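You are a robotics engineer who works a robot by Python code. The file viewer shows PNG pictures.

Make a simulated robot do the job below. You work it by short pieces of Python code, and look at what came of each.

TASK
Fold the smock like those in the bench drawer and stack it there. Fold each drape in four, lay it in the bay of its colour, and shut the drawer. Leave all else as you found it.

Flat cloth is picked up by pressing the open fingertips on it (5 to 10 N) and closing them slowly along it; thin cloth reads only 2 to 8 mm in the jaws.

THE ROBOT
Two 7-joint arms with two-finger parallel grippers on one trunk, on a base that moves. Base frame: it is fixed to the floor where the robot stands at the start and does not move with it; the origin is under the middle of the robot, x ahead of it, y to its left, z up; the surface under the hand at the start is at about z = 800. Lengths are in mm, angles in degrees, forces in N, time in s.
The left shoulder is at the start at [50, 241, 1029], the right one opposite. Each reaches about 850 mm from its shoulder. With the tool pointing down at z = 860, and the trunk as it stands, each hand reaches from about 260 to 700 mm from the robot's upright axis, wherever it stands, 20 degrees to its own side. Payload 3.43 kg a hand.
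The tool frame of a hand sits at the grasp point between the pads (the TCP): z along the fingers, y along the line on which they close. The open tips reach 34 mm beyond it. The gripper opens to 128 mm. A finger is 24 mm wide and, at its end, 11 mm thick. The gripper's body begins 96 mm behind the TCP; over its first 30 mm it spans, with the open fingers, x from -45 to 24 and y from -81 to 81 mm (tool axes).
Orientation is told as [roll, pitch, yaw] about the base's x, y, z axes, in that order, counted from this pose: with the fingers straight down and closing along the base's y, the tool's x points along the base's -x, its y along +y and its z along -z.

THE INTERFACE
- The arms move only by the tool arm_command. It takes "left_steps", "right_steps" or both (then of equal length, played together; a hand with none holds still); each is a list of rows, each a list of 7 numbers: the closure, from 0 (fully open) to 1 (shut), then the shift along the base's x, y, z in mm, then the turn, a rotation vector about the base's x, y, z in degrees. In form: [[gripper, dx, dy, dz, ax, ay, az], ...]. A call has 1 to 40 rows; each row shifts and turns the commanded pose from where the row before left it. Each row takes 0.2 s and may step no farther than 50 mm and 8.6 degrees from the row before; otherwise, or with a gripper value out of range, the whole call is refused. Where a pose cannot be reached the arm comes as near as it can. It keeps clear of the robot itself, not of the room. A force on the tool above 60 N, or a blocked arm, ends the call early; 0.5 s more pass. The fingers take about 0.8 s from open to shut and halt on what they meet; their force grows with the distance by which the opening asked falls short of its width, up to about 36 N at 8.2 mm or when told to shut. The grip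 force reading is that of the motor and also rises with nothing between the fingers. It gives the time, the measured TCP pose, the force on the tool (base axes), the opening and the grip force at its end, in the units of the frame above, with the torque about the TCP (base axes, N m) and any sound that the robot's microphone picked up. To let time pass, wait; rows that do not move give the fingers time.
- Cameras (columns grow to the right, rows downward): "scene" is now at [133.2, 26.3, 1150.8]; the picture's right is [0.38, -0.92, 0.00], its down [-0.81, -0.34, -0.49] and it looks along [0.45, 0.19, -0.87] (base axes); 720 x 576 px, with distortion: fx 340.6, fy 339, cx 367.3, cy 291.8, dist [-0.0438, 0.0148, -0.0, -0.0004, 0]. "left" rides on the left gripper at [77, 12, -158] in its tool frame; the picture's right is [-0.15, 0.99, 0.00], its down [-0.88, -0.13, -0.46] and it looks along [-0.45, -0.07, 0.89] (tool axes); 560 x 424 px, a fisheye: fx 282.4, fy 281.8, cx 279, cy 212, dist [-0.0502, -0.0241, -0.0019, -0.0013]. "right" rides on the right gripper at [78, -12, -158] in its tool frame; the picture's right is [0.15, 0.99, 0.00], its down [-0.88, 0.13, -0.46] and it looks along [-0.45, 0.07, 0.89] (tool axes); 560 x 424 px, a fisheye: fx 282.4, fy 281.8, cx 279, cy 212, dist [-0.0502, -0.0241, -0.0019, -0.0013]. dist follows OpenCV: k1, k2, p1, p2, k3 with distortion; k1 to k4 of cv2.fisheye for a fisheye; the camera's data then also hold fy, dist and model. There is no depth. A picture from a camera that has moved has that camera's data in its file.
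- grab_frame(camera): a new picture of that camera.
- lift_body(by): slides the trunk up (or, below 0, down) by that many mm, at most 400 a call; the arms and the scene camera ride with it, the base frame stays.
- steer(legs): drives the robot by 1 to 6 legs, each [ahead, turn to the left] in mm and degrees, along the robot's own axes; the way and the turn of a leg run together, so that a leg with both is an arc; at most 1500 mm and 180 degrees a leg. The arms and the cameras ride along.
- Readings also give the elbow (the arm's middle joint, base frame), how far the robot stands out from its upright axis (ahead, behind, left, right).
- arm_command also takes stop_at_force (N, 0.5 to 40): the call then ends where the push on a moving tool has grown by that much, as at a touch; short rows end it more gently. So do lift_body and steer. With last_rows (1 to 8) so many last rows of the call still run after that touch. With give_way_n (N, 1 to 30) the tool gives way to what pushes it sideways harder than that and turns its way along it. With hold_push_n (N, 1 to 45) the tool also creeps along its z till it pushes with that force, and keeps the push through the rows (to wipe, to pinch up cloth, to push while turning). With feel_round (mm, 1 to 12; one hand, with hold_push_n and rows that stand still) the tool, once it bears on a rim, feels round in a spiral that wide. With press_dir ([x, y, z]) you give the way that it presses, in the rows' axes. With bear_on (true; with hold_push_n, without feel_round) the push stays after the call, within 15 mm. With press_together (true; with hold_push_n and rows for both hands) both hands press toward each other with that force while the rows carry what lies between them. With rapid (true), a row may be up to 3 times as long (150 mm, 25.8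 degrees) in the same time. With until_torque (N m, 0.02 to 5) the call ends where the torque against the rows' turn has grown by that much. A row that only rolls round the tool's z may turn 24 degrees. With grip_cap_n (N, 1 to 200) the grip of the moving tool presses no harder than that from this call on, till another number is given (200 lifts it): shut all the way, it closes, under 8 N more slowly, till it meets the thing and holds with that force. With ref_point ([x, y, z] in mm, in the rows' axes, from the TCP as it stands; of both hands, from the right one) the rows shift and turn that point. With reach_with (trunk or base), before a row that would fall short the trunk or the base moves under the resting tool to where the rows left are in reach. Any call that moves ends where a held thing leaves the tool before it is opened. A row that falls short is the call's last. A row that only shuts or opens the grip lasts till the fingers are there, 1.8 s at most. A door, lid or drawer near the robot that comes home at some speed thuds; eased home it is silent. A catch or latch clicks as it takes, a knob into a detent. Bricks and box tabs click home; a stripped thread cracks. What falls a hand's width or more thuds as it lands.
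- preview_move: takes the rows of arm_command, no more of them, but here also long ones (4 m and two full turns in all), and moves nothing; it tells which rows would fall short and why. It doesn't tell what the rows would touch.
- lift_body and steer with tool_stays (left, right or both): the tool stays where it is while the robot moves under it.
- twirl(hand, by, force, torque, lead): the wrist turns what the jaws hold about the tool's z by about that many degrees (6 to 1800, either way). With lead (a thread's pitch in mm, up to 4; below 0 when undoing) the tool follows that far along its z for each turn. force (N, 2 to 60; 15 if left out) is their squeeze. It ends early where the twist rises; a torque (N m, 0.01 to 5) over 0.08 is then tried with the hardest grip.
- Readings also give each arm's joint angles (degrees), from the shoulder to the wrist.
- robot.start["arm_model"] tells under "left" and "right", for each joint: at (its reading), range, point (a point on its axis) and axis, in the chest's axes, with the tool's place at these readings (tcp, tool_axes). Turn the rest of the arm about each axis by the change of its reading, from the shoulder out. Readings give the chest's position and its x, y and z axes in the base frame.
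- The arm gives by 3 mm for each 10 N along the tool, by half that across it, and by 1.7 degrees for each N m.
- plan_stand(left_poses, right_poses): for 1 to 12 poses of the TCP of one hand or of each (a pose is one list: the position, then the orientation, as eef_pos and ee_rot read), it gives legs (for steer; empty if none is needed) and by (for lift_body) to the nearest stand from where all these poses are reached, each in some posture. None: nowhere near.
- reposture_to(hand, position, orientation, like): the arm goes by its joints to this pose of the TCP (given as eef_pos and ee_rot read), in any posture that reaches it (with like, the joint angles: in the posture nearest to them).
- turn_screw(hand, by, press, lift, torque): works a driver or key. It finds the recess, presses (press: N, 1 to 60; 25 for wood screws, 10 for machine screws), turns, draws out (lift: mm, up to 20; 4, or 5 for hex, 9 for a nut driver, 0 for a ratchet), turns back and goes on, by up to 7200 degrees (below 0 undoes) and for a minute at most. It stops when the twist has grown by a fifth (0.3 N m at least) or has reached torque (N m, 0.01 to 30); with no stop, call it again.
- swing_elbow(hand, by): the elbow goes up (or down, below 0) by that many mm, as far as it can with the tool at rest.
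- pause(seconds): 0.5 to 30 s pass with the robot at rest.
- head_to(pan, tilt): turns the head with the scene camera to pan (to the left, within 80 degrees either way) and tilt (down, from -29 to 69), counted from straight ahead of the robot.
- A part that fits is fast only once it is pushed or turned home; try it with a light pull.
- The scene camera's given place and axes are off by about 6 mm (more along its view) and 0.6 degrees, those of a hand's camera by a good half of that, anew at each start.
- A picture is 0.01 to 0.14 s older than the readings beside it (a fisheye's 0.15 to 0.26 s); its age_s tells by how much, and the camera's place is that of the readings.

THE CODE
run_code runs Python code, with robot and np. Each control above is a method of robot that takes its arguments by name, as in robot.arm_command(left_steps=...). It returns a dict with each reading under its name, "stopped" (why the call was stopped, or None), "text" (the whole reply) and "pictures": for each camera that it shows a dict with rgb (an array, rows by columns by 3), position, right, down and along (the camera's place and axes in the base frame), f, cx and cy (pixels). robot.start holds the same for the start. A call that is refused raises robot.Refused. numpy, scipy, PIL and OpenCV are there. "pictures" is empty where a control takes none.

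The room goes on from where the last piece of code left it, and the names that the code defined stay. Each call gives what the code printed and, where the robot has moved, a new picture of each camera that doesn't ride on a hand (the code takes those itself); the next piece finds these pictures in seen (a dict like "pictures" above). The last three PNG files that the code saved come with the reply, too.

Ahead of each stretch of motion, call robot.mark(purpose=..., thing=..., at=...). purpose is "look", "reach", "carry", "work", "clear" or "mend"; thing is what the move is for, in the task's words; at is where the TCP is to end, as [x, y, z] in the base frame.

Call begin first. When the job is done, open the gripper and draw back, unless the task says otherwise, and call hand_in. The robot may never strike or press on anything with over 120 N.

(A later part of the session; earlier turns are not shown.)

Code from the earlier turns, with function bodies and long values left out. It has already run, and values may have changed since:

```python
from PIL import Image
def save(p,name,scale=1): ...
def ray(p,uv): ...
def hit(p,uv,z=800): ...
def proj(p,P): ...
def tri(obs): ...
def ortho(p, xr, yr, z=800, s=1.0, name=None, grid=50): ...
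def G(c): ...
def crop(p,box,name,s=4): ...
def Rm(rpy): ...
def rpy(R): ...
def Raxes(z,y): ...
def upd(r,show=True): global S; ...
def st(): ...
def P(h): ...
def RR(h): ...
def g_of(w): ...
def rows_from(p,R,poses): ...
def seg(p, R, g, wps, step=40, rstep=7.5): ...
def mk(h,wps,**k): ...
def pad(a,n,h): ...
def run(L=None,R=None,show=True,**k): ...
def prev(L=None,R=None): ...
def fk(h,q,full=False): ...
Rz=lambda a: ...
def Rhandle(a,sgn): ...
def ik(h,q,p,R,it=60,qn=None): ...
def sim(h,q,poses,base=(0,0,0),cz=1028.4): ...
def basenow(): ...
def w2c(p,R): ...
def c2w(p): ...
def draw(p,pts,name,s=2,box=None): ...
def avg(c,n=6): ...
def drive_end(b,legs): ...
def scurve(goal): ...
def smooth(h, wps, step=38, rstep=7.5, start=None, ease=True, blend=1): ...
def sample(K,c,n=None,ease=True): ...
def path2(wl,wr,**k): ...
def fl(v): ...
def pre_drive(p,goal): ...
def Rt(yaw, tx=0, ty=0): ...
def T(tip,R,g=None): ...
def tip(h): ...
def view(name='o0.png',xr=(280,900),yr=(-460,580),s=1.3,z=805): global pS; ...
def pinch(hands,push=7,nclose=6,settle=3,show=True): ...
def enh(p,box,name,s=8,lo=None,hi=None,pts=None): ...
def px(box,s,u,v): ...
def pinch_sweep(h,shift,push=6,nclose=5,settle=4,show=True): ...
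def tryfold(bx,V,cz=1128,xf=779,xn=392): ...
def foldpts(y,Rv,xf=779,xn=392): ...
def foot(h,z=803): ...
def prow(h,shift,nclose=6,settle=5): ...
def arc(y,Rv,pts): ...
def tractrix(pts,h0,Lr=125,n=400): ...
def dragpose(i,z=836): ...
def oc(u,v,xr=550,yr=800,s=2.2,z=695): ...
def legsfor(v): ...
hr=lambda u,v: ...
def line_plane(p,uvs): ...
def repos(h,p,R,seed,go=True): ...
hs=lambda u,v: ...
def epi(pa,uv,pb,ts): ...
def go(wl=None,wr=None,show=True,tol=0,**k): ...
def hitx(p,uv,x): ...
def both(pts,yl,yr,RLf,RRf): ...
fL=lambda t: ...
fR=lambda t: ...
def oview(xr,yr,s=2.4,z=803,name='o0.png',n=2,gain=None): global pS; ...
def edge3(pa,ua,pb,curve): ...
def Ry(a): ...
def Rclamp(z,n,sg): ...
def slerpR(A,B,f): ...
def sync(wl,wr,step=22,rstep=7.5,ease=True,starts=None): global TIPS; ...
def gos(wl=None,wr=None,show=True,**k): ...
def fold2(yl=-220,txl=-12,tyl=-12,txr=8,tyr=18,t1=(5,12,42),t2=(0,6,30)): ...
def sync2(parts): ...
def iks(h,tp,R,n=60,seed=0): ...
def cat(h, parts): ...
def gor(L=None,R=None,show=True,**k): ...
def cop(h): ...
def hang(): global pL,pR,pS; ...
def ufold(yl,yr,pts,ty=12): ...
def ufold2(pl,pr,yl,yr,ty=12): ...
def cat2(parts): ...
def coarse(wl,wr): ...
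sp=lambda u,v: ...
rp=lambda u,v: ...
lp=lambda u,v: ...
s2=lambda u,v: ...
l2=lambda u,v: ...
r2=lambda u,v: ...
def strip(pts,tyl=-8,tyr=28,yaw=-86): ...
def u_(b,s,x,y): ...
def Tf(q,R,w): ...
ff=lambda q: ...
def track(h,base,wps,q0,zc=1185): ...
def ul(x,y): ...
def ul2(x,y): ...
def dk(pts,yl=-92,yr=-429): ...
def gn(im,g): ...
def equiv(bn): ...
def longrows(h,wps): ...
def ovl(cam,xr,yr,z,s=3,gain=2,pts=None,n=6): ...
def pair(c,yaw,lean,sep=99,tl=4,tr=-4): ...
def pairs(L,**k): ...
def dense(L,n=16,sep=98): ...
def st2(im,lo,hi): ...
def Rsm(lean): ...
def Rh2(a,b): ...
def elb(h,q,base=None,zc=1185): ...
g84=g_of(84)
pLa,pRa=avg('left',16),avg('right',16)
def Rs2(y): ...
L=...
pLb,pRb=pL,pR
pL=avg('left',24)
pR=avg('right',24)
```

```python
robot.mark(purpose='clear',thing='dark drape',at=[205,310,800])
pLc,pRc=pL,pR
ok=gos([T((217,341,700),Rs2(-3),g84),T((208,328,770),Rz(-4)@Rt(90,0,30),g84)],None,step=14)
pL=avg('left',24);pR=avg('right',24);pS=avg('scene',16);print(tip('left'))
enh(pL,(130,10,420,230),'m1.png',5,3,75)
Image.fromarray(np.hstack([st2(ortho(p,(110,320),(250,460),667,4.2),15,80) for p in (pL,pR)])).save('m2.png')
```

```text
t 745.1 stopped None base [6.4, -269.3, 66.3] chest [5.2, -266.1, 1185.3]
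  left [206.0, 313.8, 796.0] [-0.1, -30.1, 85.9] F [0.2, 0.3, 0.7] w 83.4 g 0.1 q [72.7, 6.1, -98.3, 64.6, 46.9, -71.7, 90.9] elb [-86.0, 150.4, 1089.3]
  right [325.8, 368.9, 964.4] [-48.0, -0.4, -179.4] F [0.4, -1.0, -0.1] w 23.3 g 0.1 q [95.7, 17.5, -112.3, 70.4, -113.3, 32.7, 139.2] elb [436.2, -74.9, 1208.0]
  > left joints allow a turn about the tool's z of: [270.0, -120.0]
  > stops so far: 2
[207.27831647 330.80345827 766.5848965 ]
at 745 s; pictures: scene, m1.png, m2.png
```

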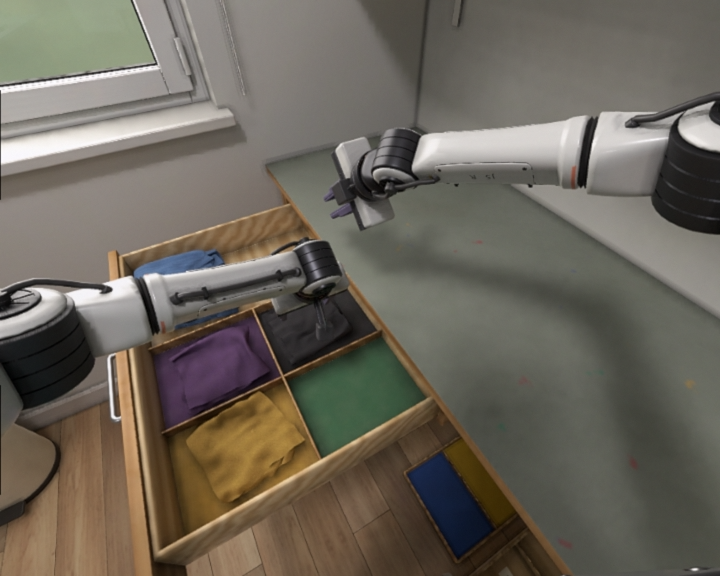

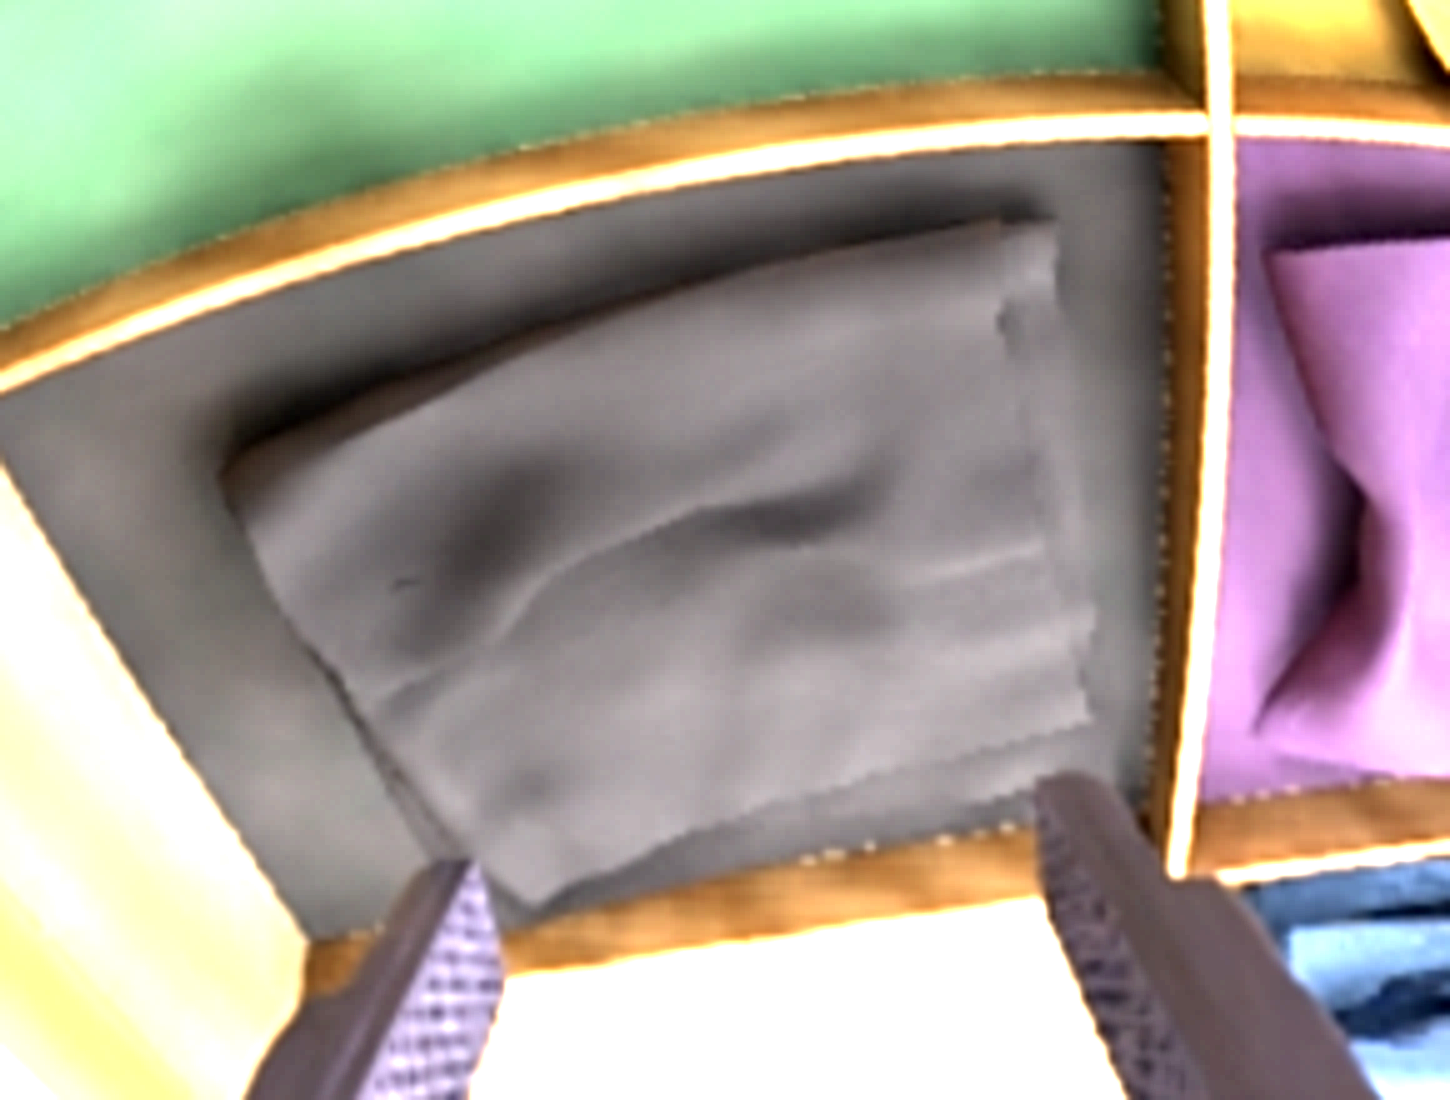

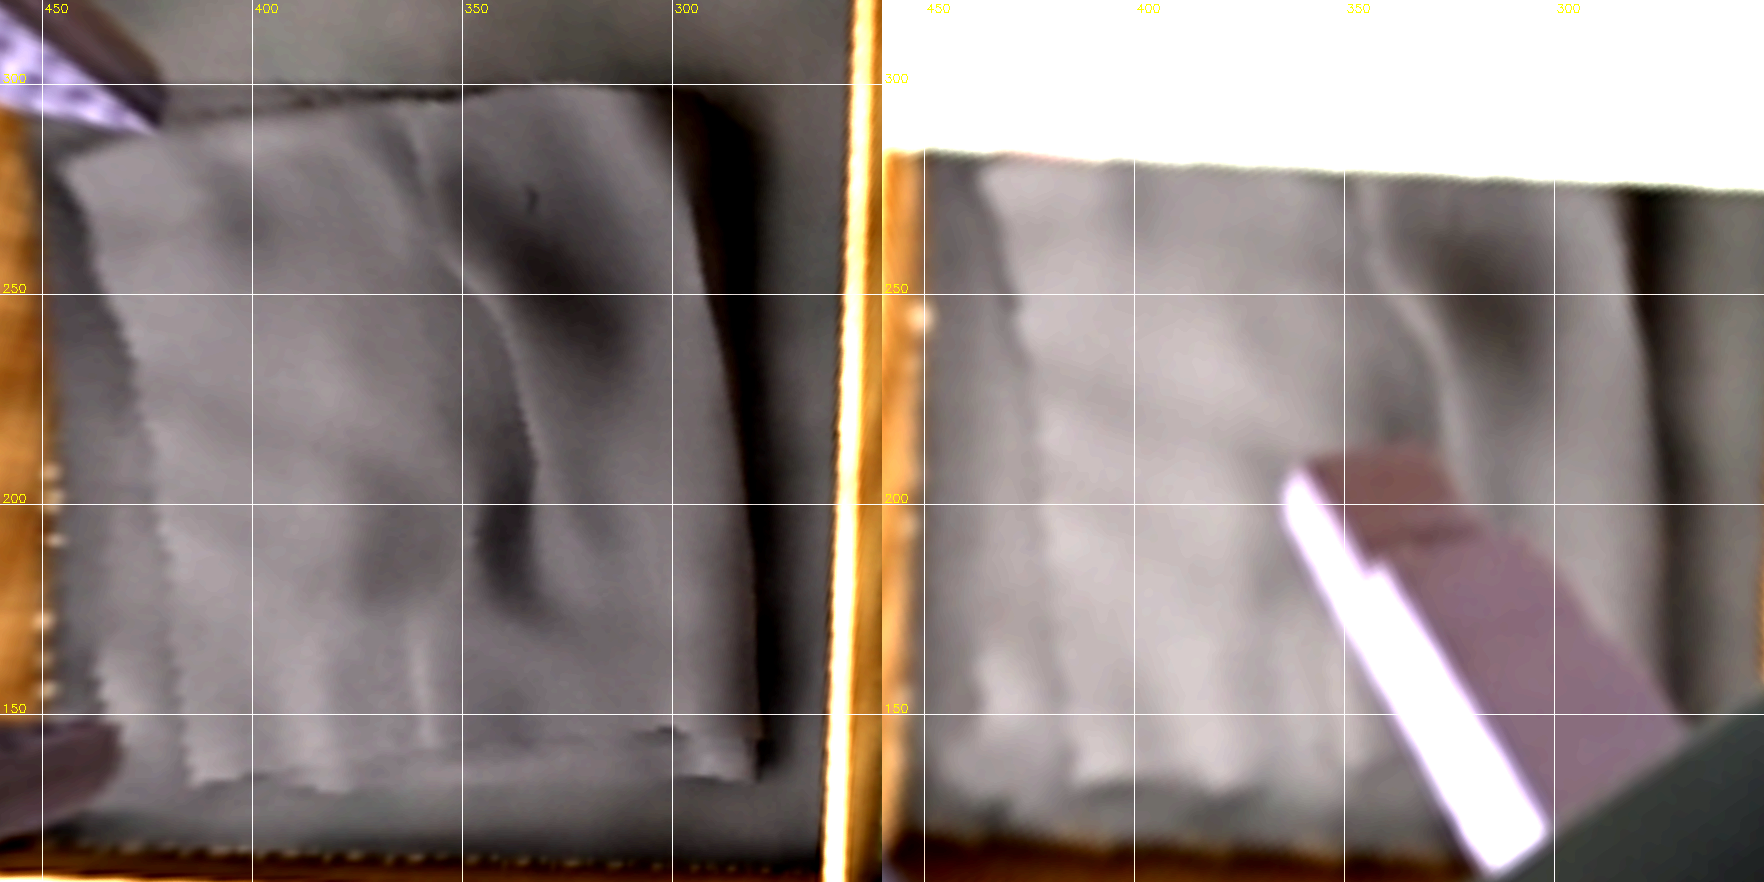

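```python
robot.mark(purpose='mend',thing='dark drape',at=[175,308,703])
pLd,pRd=pL,pR
g35=g_of(35)
L=cat('left',[([T((182,300,715),Rs2(-3),g35),T((175,295,693),Rs2(-3),g35)],dict(step=16)),
 ([T((175,295,677),Rs2(-3),g35),T((175.5,305,675.5),Rs2(-3),g35),T((176,327,675),Rs2(-3),g35)],dict(step=5,ease=False))])
print(len(L));ok=gor(L)
pL=avg('left',24);pR=avg('right',24);print(tip('left'))
enh(pL,(90,50,440,250),'m1.png',5,3,75)
Image.fromarray(np.hstack([st2(ortho(p,(110,320),(250,460),667,4.2),15,80) for p in (pRd,pR)])).save('m2.png')
```

```text
18
t 749.2 stopped None base [6.4, -269.3, 66.3] chest [5.2, -266.2, 1186.0]
  left [176.2, 305.6, 706.2] [-0.3, -33.7, 87.6] F [-0.3, 0.3, 0.6] w 35.1 g 0.2 q [63.8, 5.6, -104.9, 59.5, 36.2, -63.3, 100.4] elb [-91.7, 135.1, 1043.3]
  right [325.7, 368.9, 964.5] [-48.0, -0.4, -179.3] F [-0.4, 0.2, 0.2] w 23.3 g 0.0 q [95.6, 17.5, -112.3, 70.4, -113.4, 32.6, 139.3] elb [436.2, -74.9, 1208.0]
  > left joints allow a turn about the tool's z of: [290.0, -120.0]
  > stops so far: 2
[177.16782787 324.44044979 677.91394759]
at 749 s; pictures: scene, m1.png, m2.png
```

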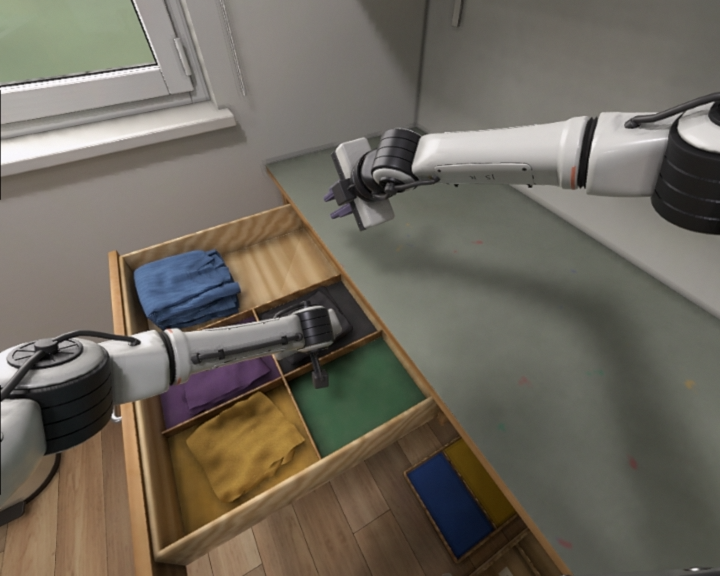

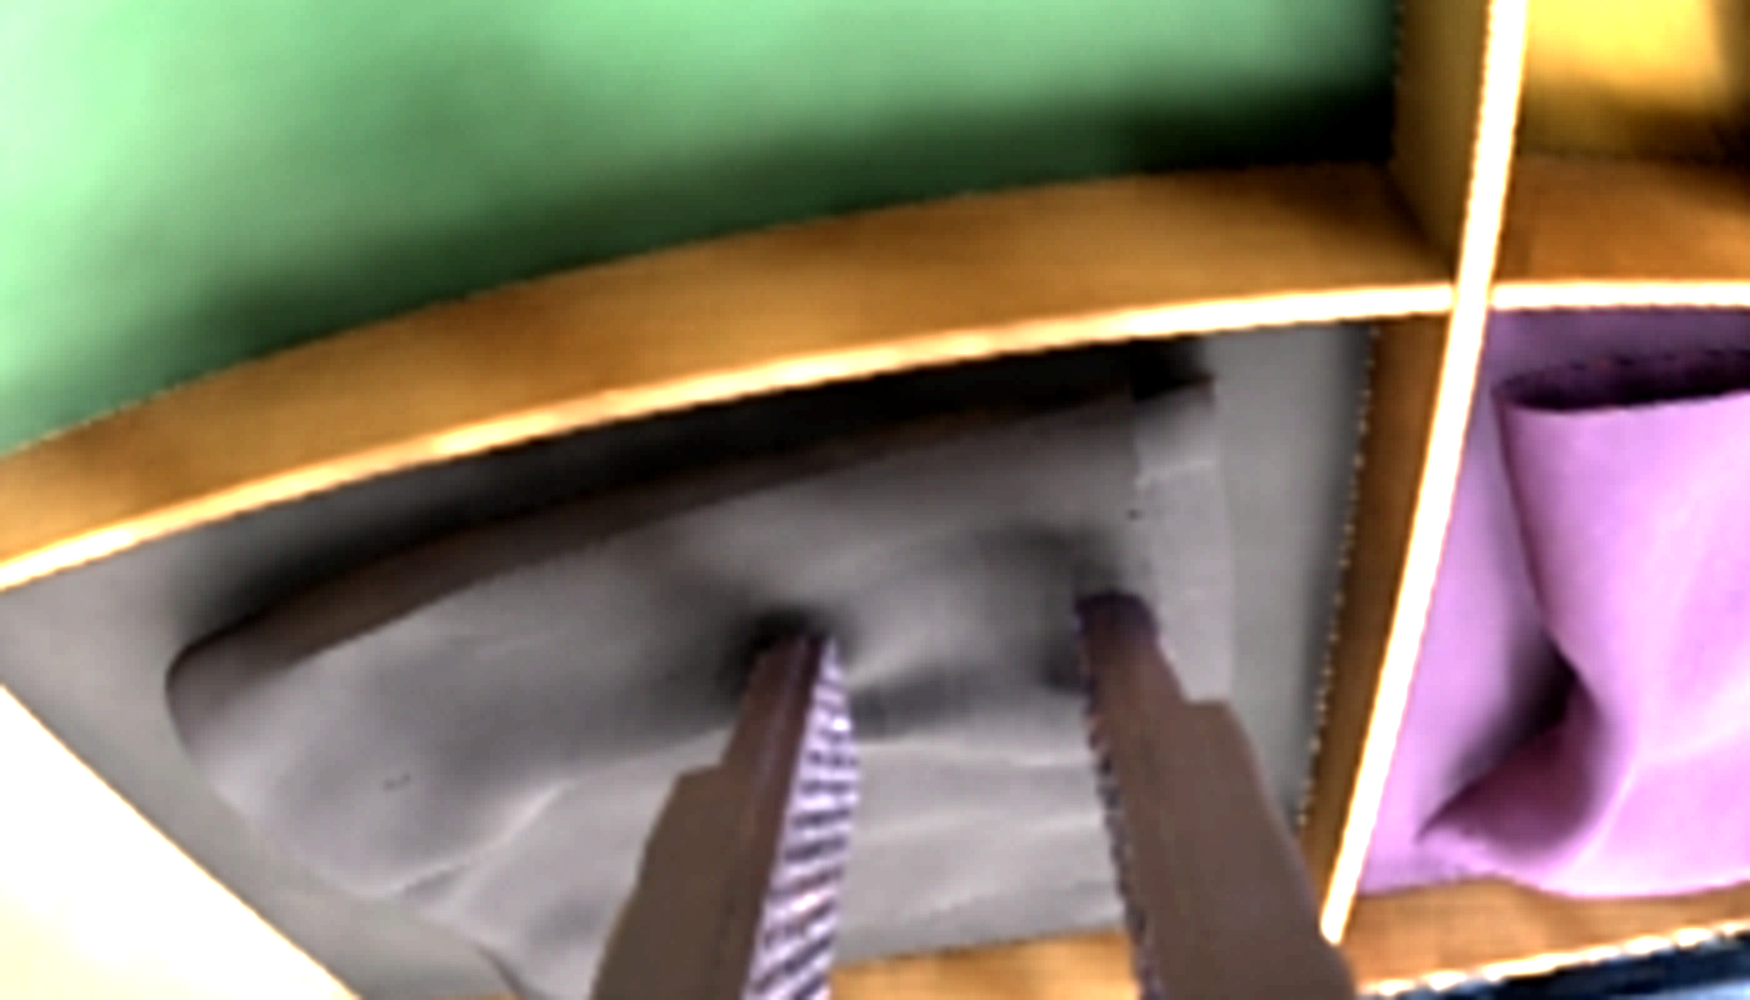

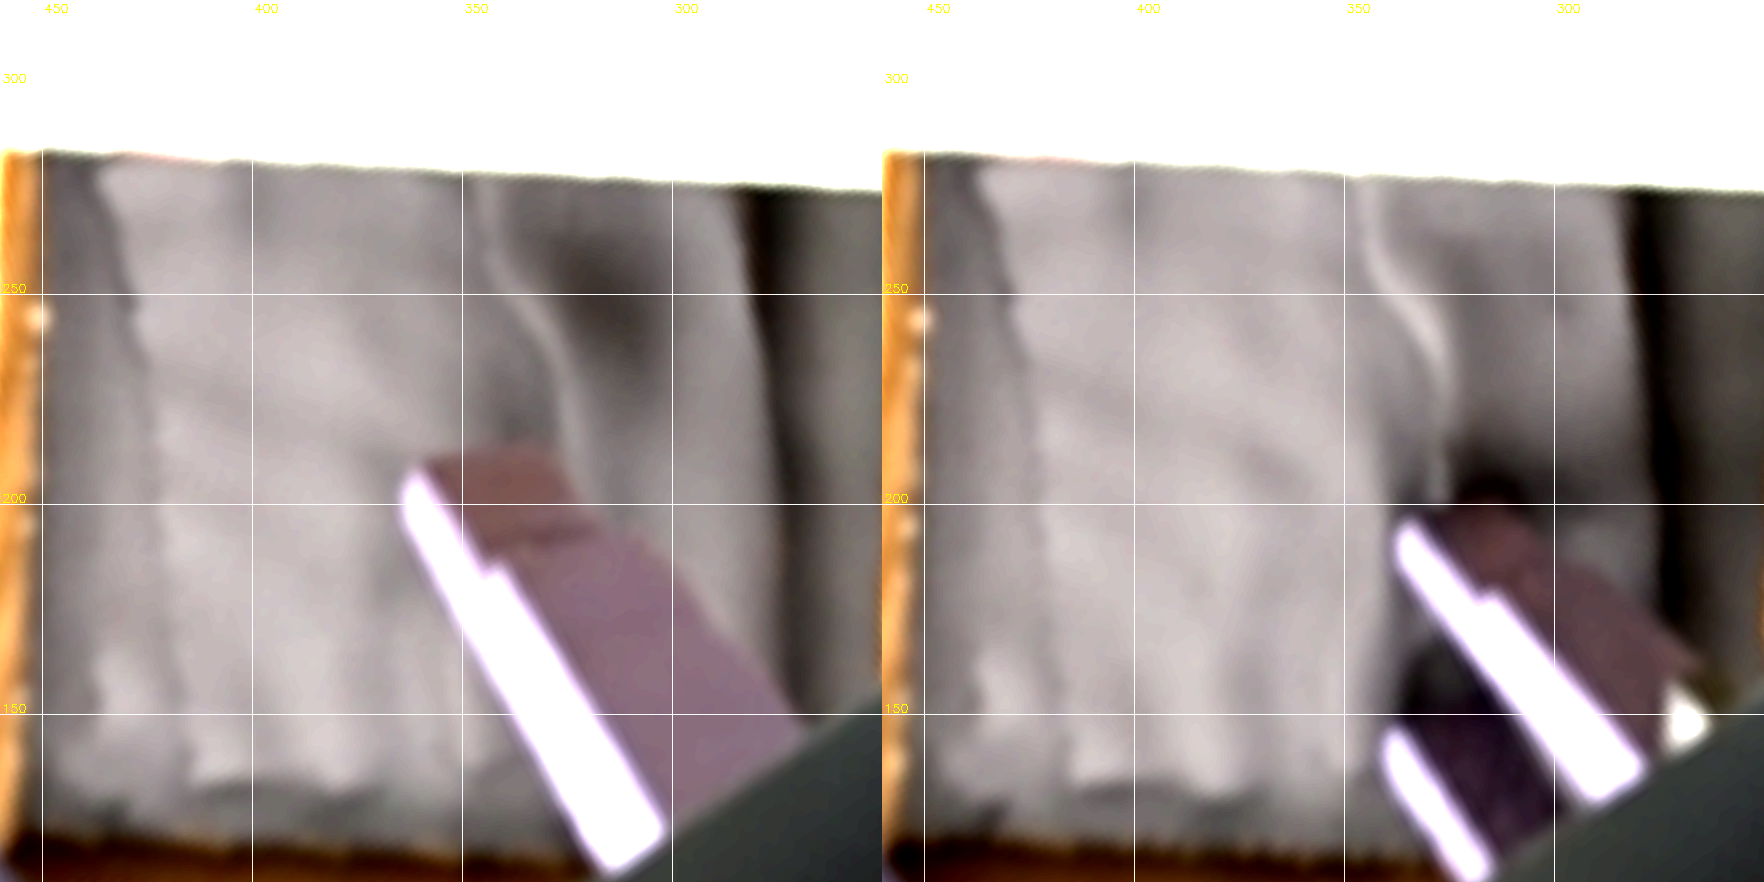

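```python
robot.mark(purpose='mend',thing='dark drape',at=[177,332,702])
pLe,pRe=pL,pR
rows=[[g35,0,0,-2.5,0,0,0],[g35,0,2,-1.5,0,0,0]]+[[g35,.15,4,0,0,0,0]]*6
ok=gor(rows)
pL=avg('left',24);pR=avg('right',24);print(tip('left'))
enh(pL,(90,30,440,240),'m1.png',5,3,75)
Image.fromarray(np.hstack([st2(ortho(p,(110,320),(250,460),667,4.2),15,80) for p in (pRe,pR)])).save('m2.png')
```

```text
t 751.2 stopped None base [6.4, -269.3, 66.3] chest [5.2, -266.1, 1185.9]
  left [178.3, 331.4, 701.4] [-0.3, -33.7, 87.6] F [0.0, -0.2, 0.0] w 35.1 g 0.0 q [63.3, 4.0, -103.6, 52.2, 37.8, -59.5, 95.6] elb [-84.8, 131.0, 1041.9]
  right [325.6, 368.9, 964.5] [-48.0, -0.4, -179.3] F [-0.4, -0.6, -0.2] w 23.3 g 0.1 q [95.6, 17.5, -112.3, 70.4, -113.4, 32.6, 139.3] elb [436.2, -74.9, 1208.0]
  > left joints allow a turn about the tool's z of: [280.0, -120.0]
  > stops so far: 2
[179.26782787 350.24044979 673.11394759]
at 751 s; pictures: scene, m1.png, m2.png
```

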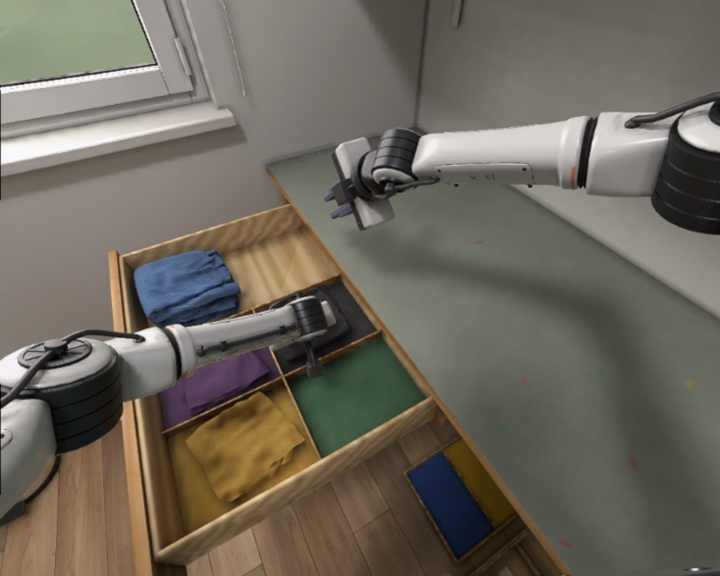

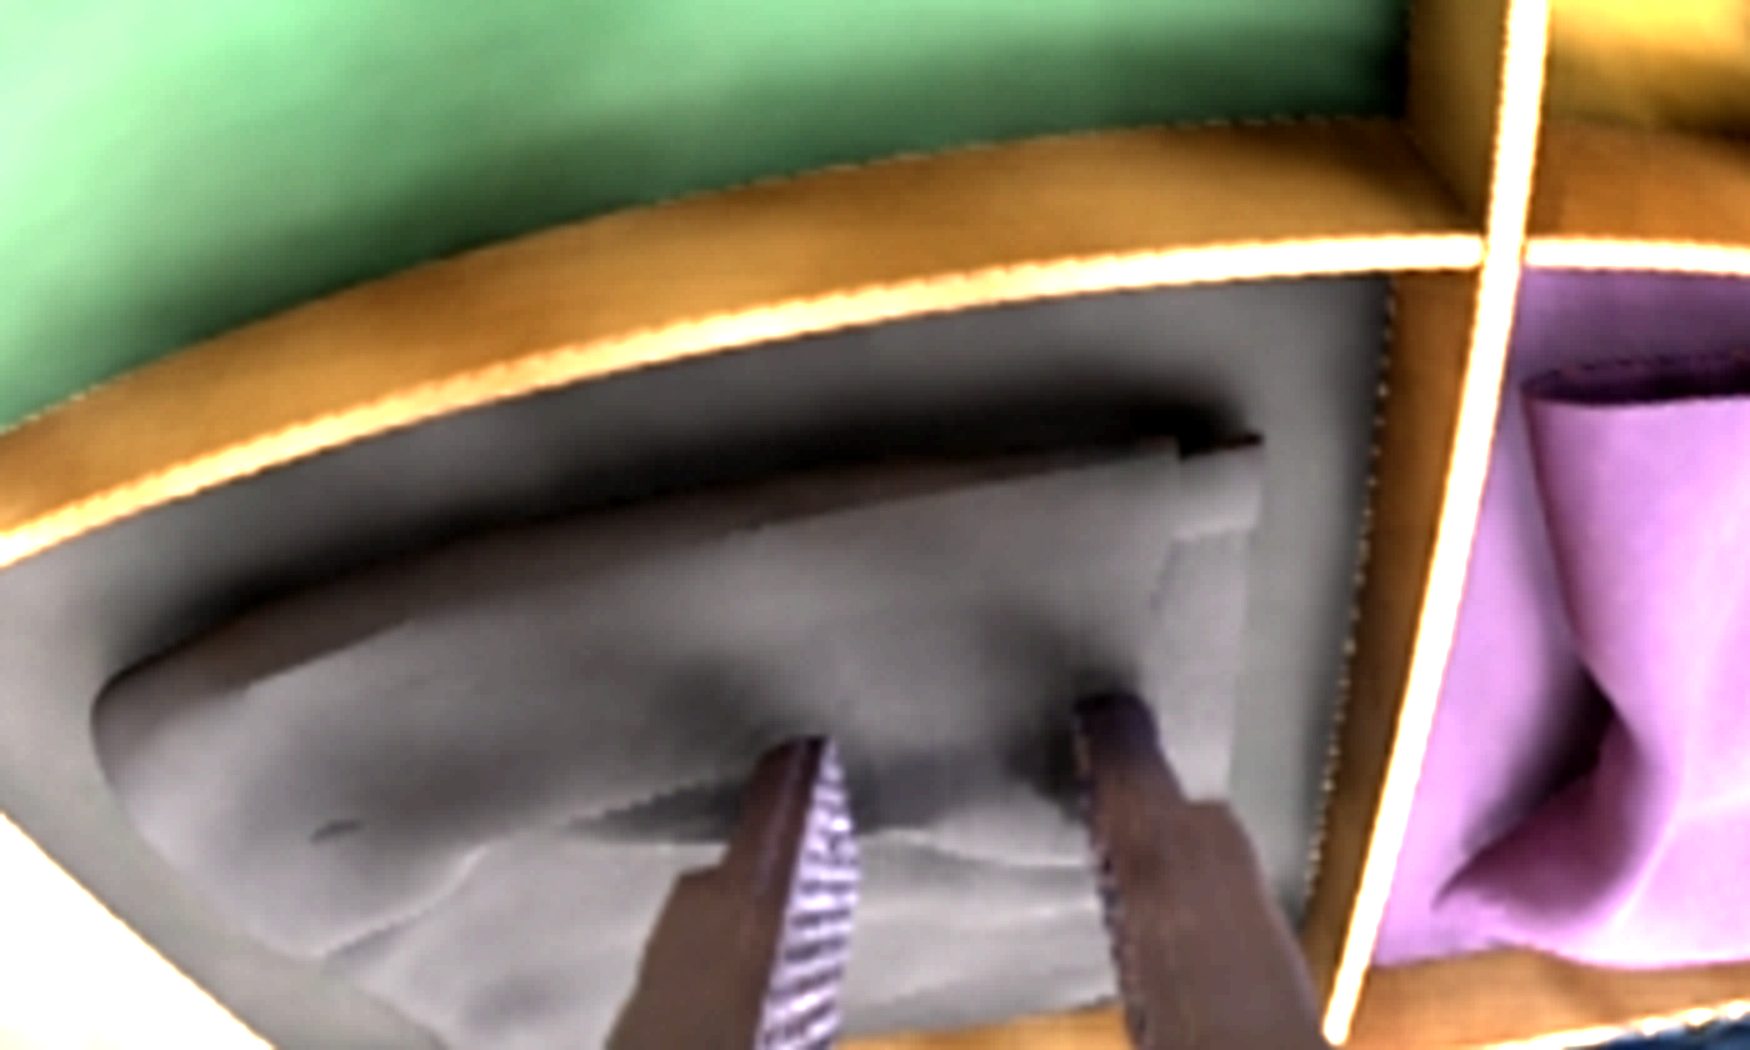

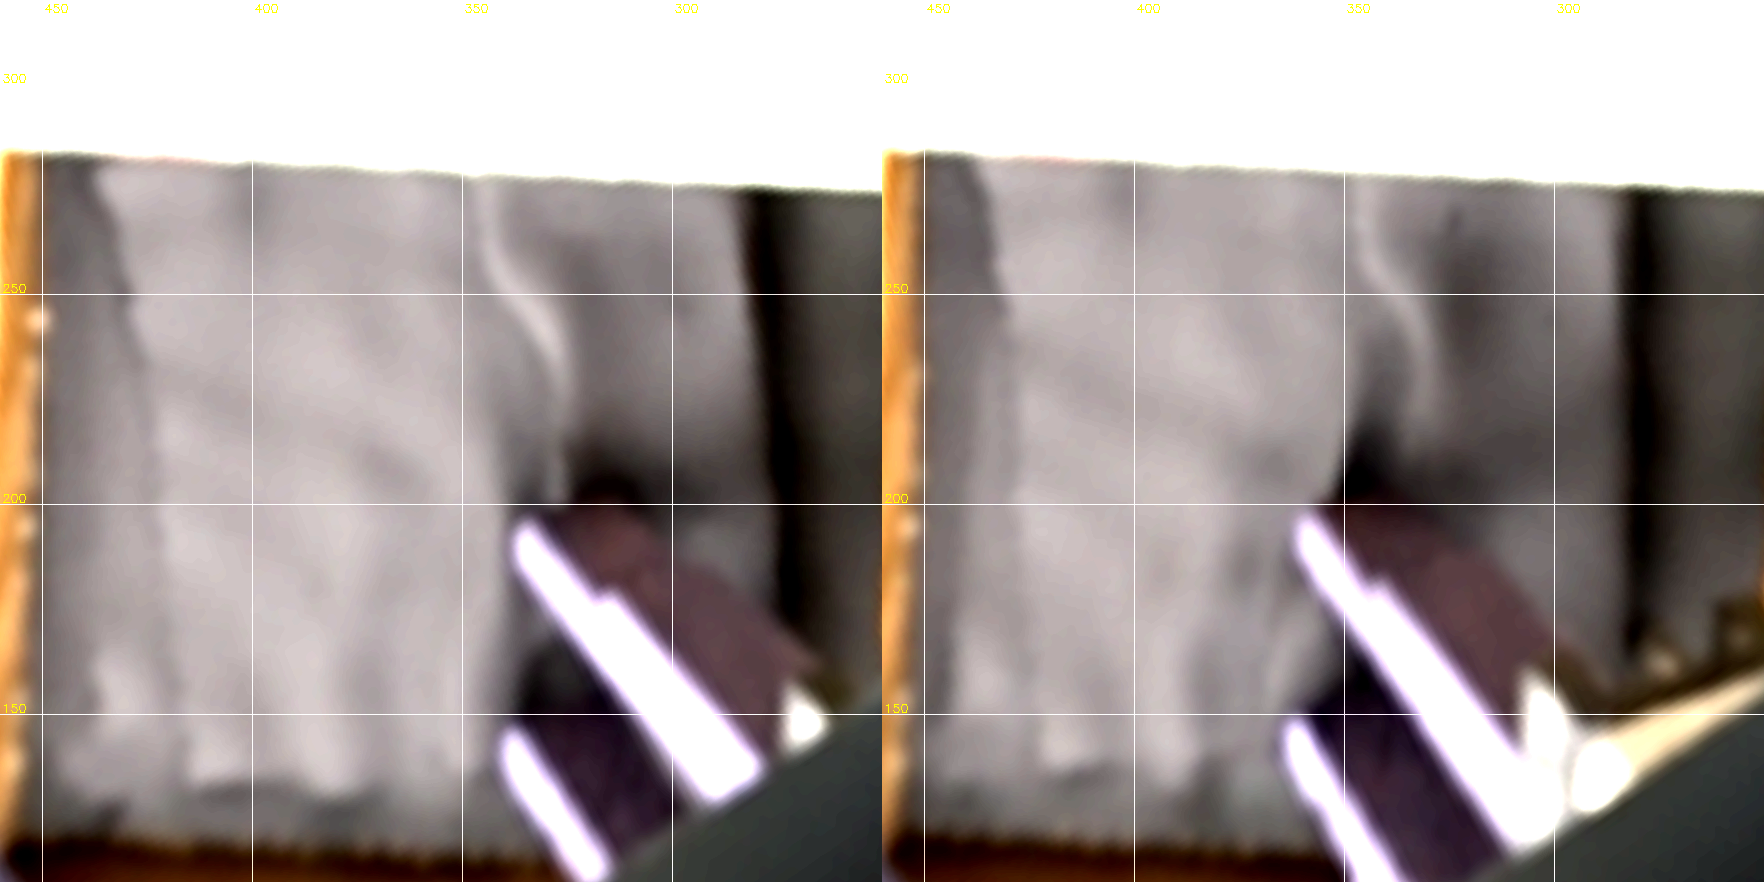

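```python
robot.mark(purpose='mend',thing='dark drape',at=[180,364,702])
pLf,pRf=pL,pR
rows=[[g35,.2,4.5,.1,0,0,0]]*7
ok=gor(rows)
pL=avg('left',24);pR=avg('right',24);print(tip('left'))
enh(pL,(90,10,440,230),'m1.png',5,3,75)
Image.fromarray(np.hstack([st2(ortho(p,(110,320),(250,460),667,4.2),15,80) for p in (pRf,pR)])).save('m2.png')
```

```text
t 752.9 stopped None base [6.4, -269.3, 66.3] chest [5.2, -266.2, 1186.0]
  left [179.2, 362.6, 702.9] [-0.3, -33.6, 87.5] F [-0.1, -0.4, -0.4] w 35.1 g 0.1 q [62.9, 1.0, -101.5, 41.3, 40.7, -54.5, 88.0] elb [-69.0, 120.2, 1039.6]
  right [325.7, 368.9, 964.5] [-48.0, -0.4, -179.3] F [0.3, -0.1, 0.1] w 23.3 g 0.0 q [95.6, 17.5, -112.3, 70.4, -113.4, 32.6, 139.3] elb [436.2, -74.9, 1208.0]
  > left joints allow a turn about the tool's z of: [270.0, -90.0]
  > stops so far: 2
[180.19855449 381.38938175 674.58106601]
at 753 s; pictures: scene, m1.png, m2.png
```

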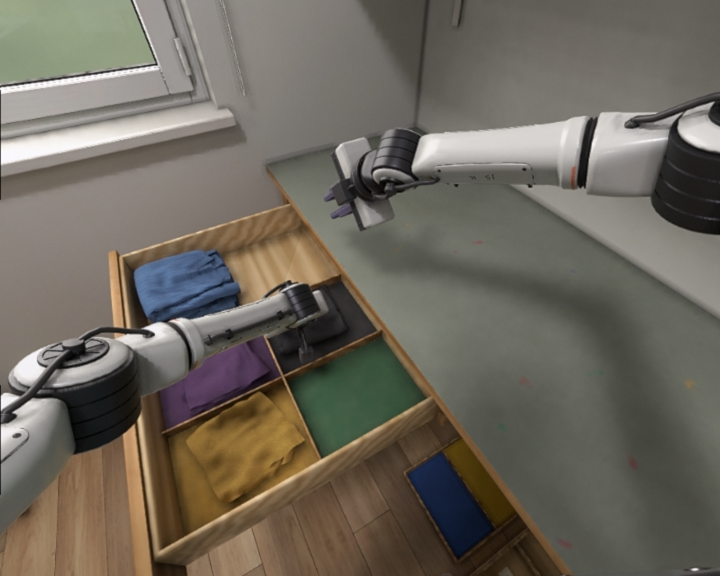

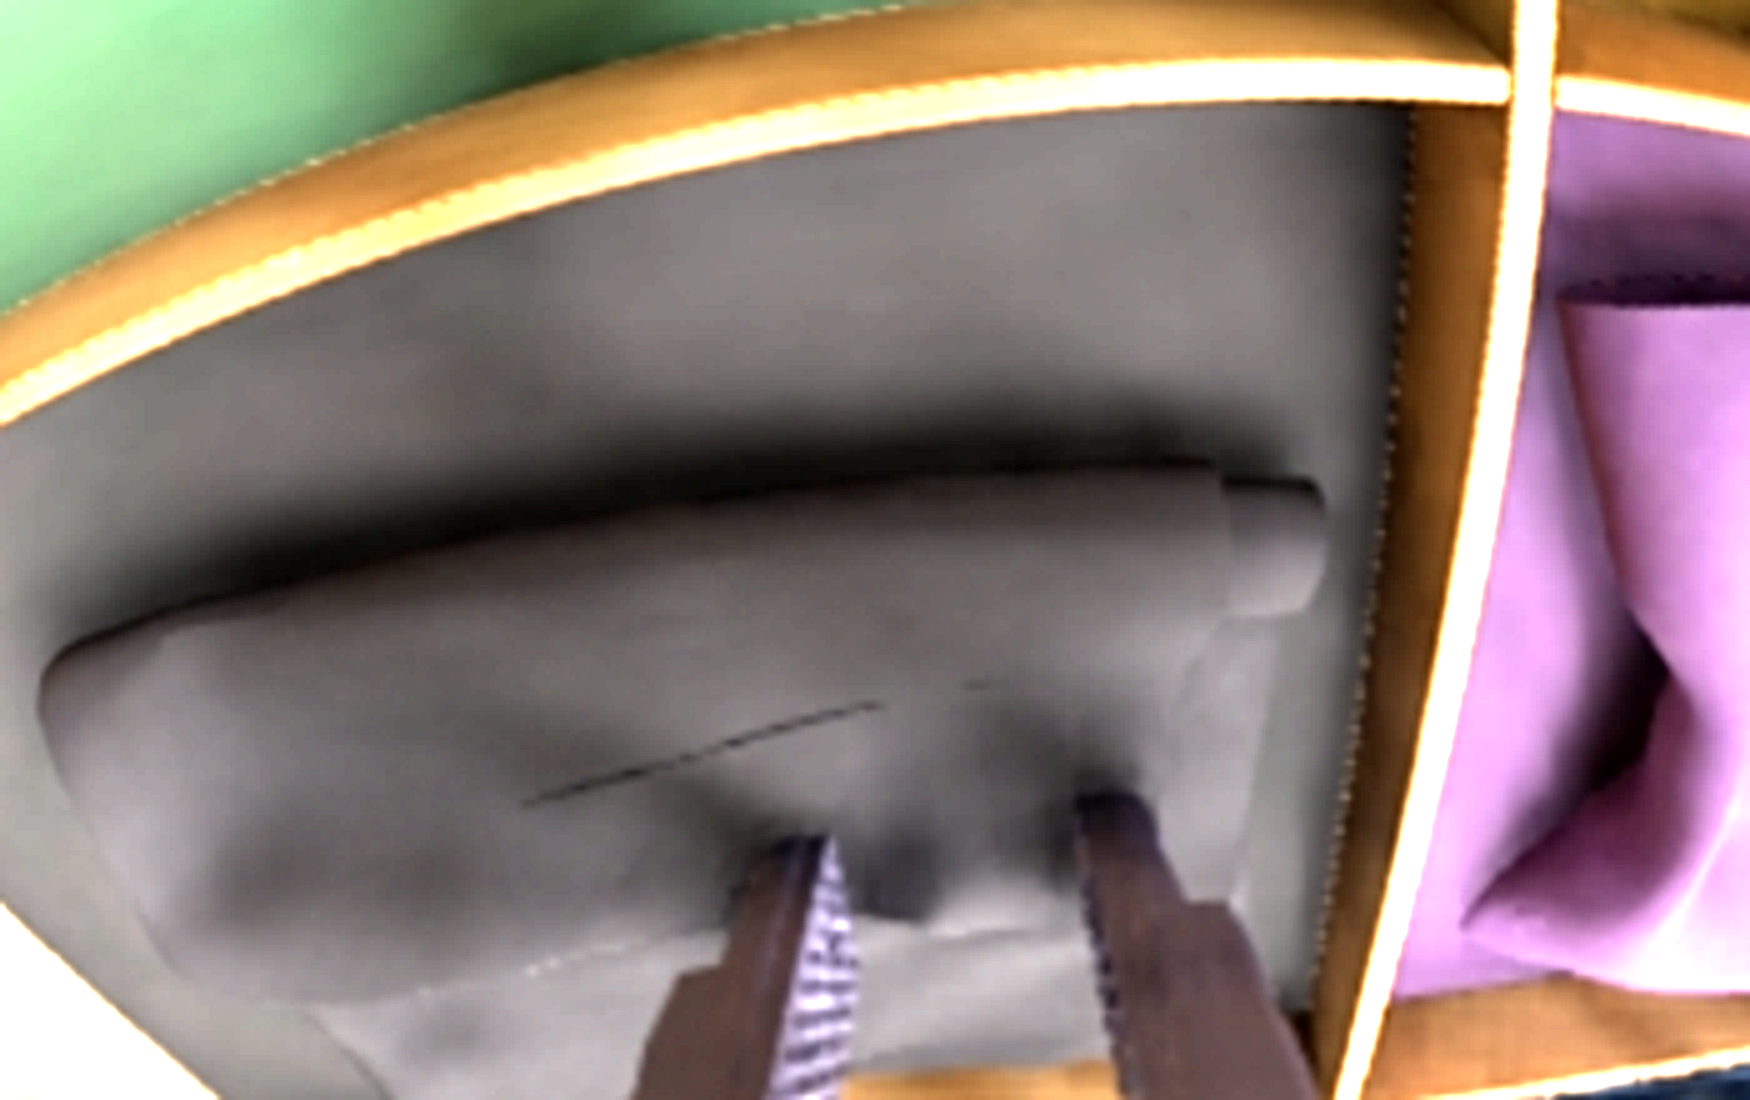

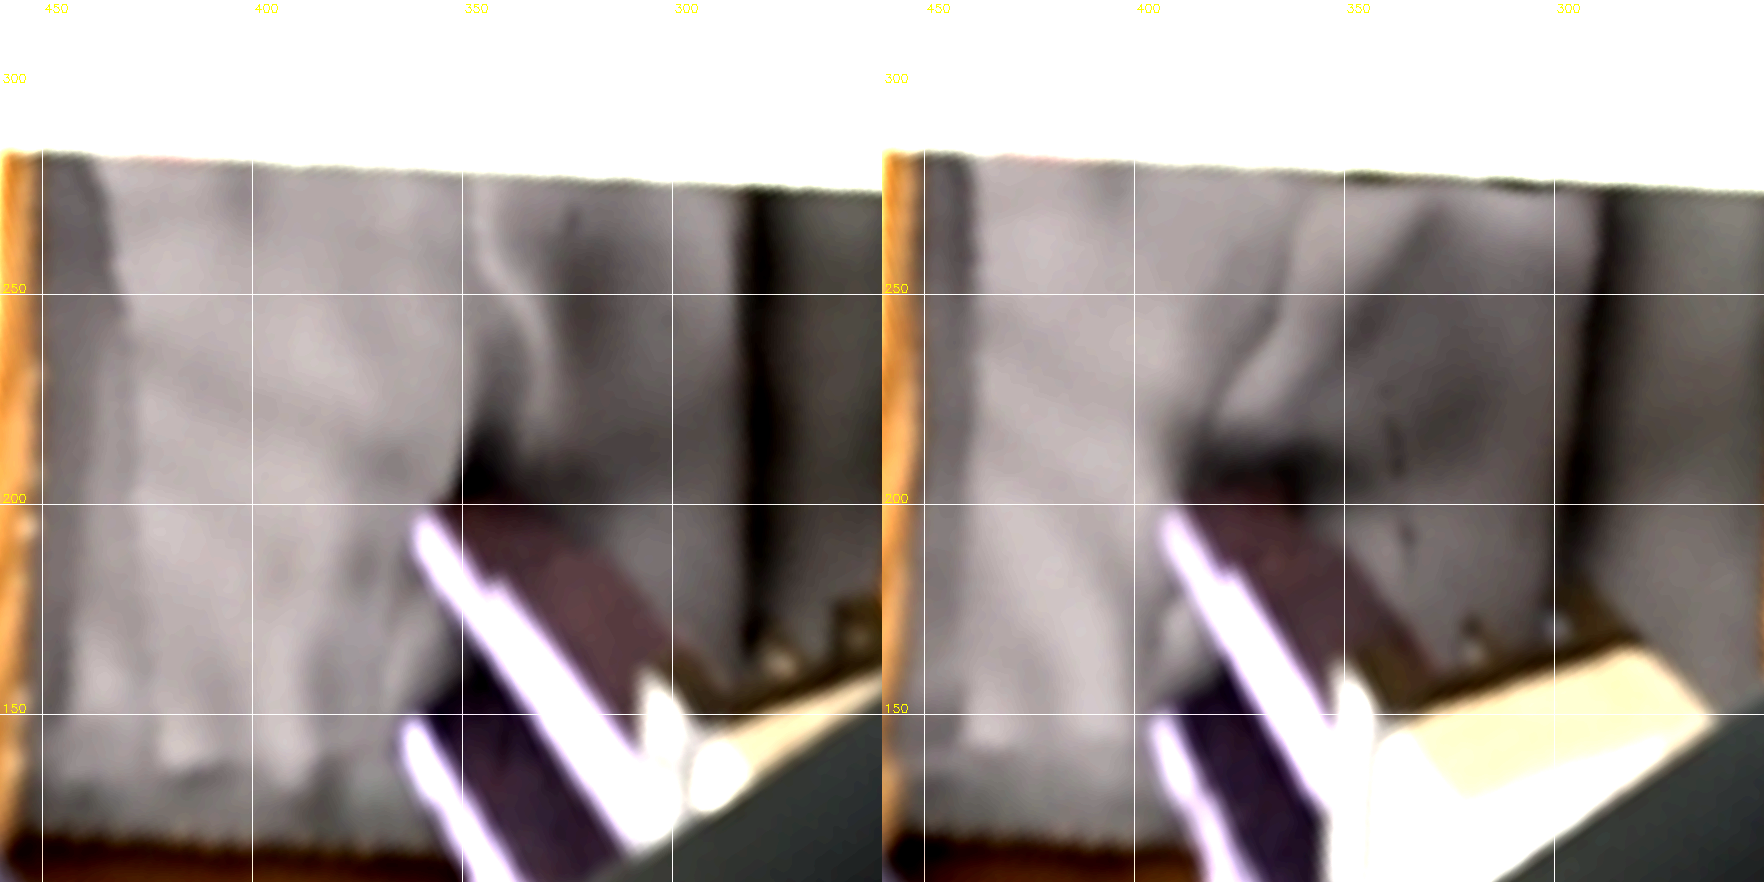

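```python
robot.mark(purpose='clear',thing='dark drape',at=[150,340,830])
t0=tip('left')
ok=gos([T(t0+[0,-1,22],Rs2(-3),g35),T((165,365,750),Rz(-4)@Rt(90,2,30),g35),T((140,362,800),Rz(-4)@Rt(90,4,28),g35)],None,step=16)
pL=avg('left',24);pR=avg('right',24);pS=avg('scene',16);print(tip('left'))
enh(pL,(100,10,340,210),'m1.png',5,3,75)
Image.fromarray(np.hstack([st2(ortho(p,(110,320),(250,460),667,4.2),15,80) for p in (pL,pR)])).save('m2.png')
```

```text
t 755.6 stopped None base [6.4, -269.3, 66.3] chest [5.3, -266.1, 1185.5]
  left [133.2, 347.4, 828.7] [-4.3, -28.3, 87.1] F [0.0, -0.4, -0.6] w 35.1 g 0.0 q [76.6, 23.0, -97.3, 79.4, 50.7, -68.0, 87.6] elb [-172.6, 177.2, 1113.8]
  right [325.8, 368.9, 964.4] [-48.0, -0.4, -179.4] F [0.3, -0.5, -0.1] w 23.3 g 0.0 q [95.7, 17.5, -112.3, 70.4, -113.3, 32.7, 139.2] elb [436.2, -74.9, 1208.0]
  > left joints allow a turn about the tool's z of: [270.0, -140.0]
  > stops so far: 2
[136.55922401 363.3240663  798.84803647]
at 756 s; pictures: scene, m1.png, m2.png
```

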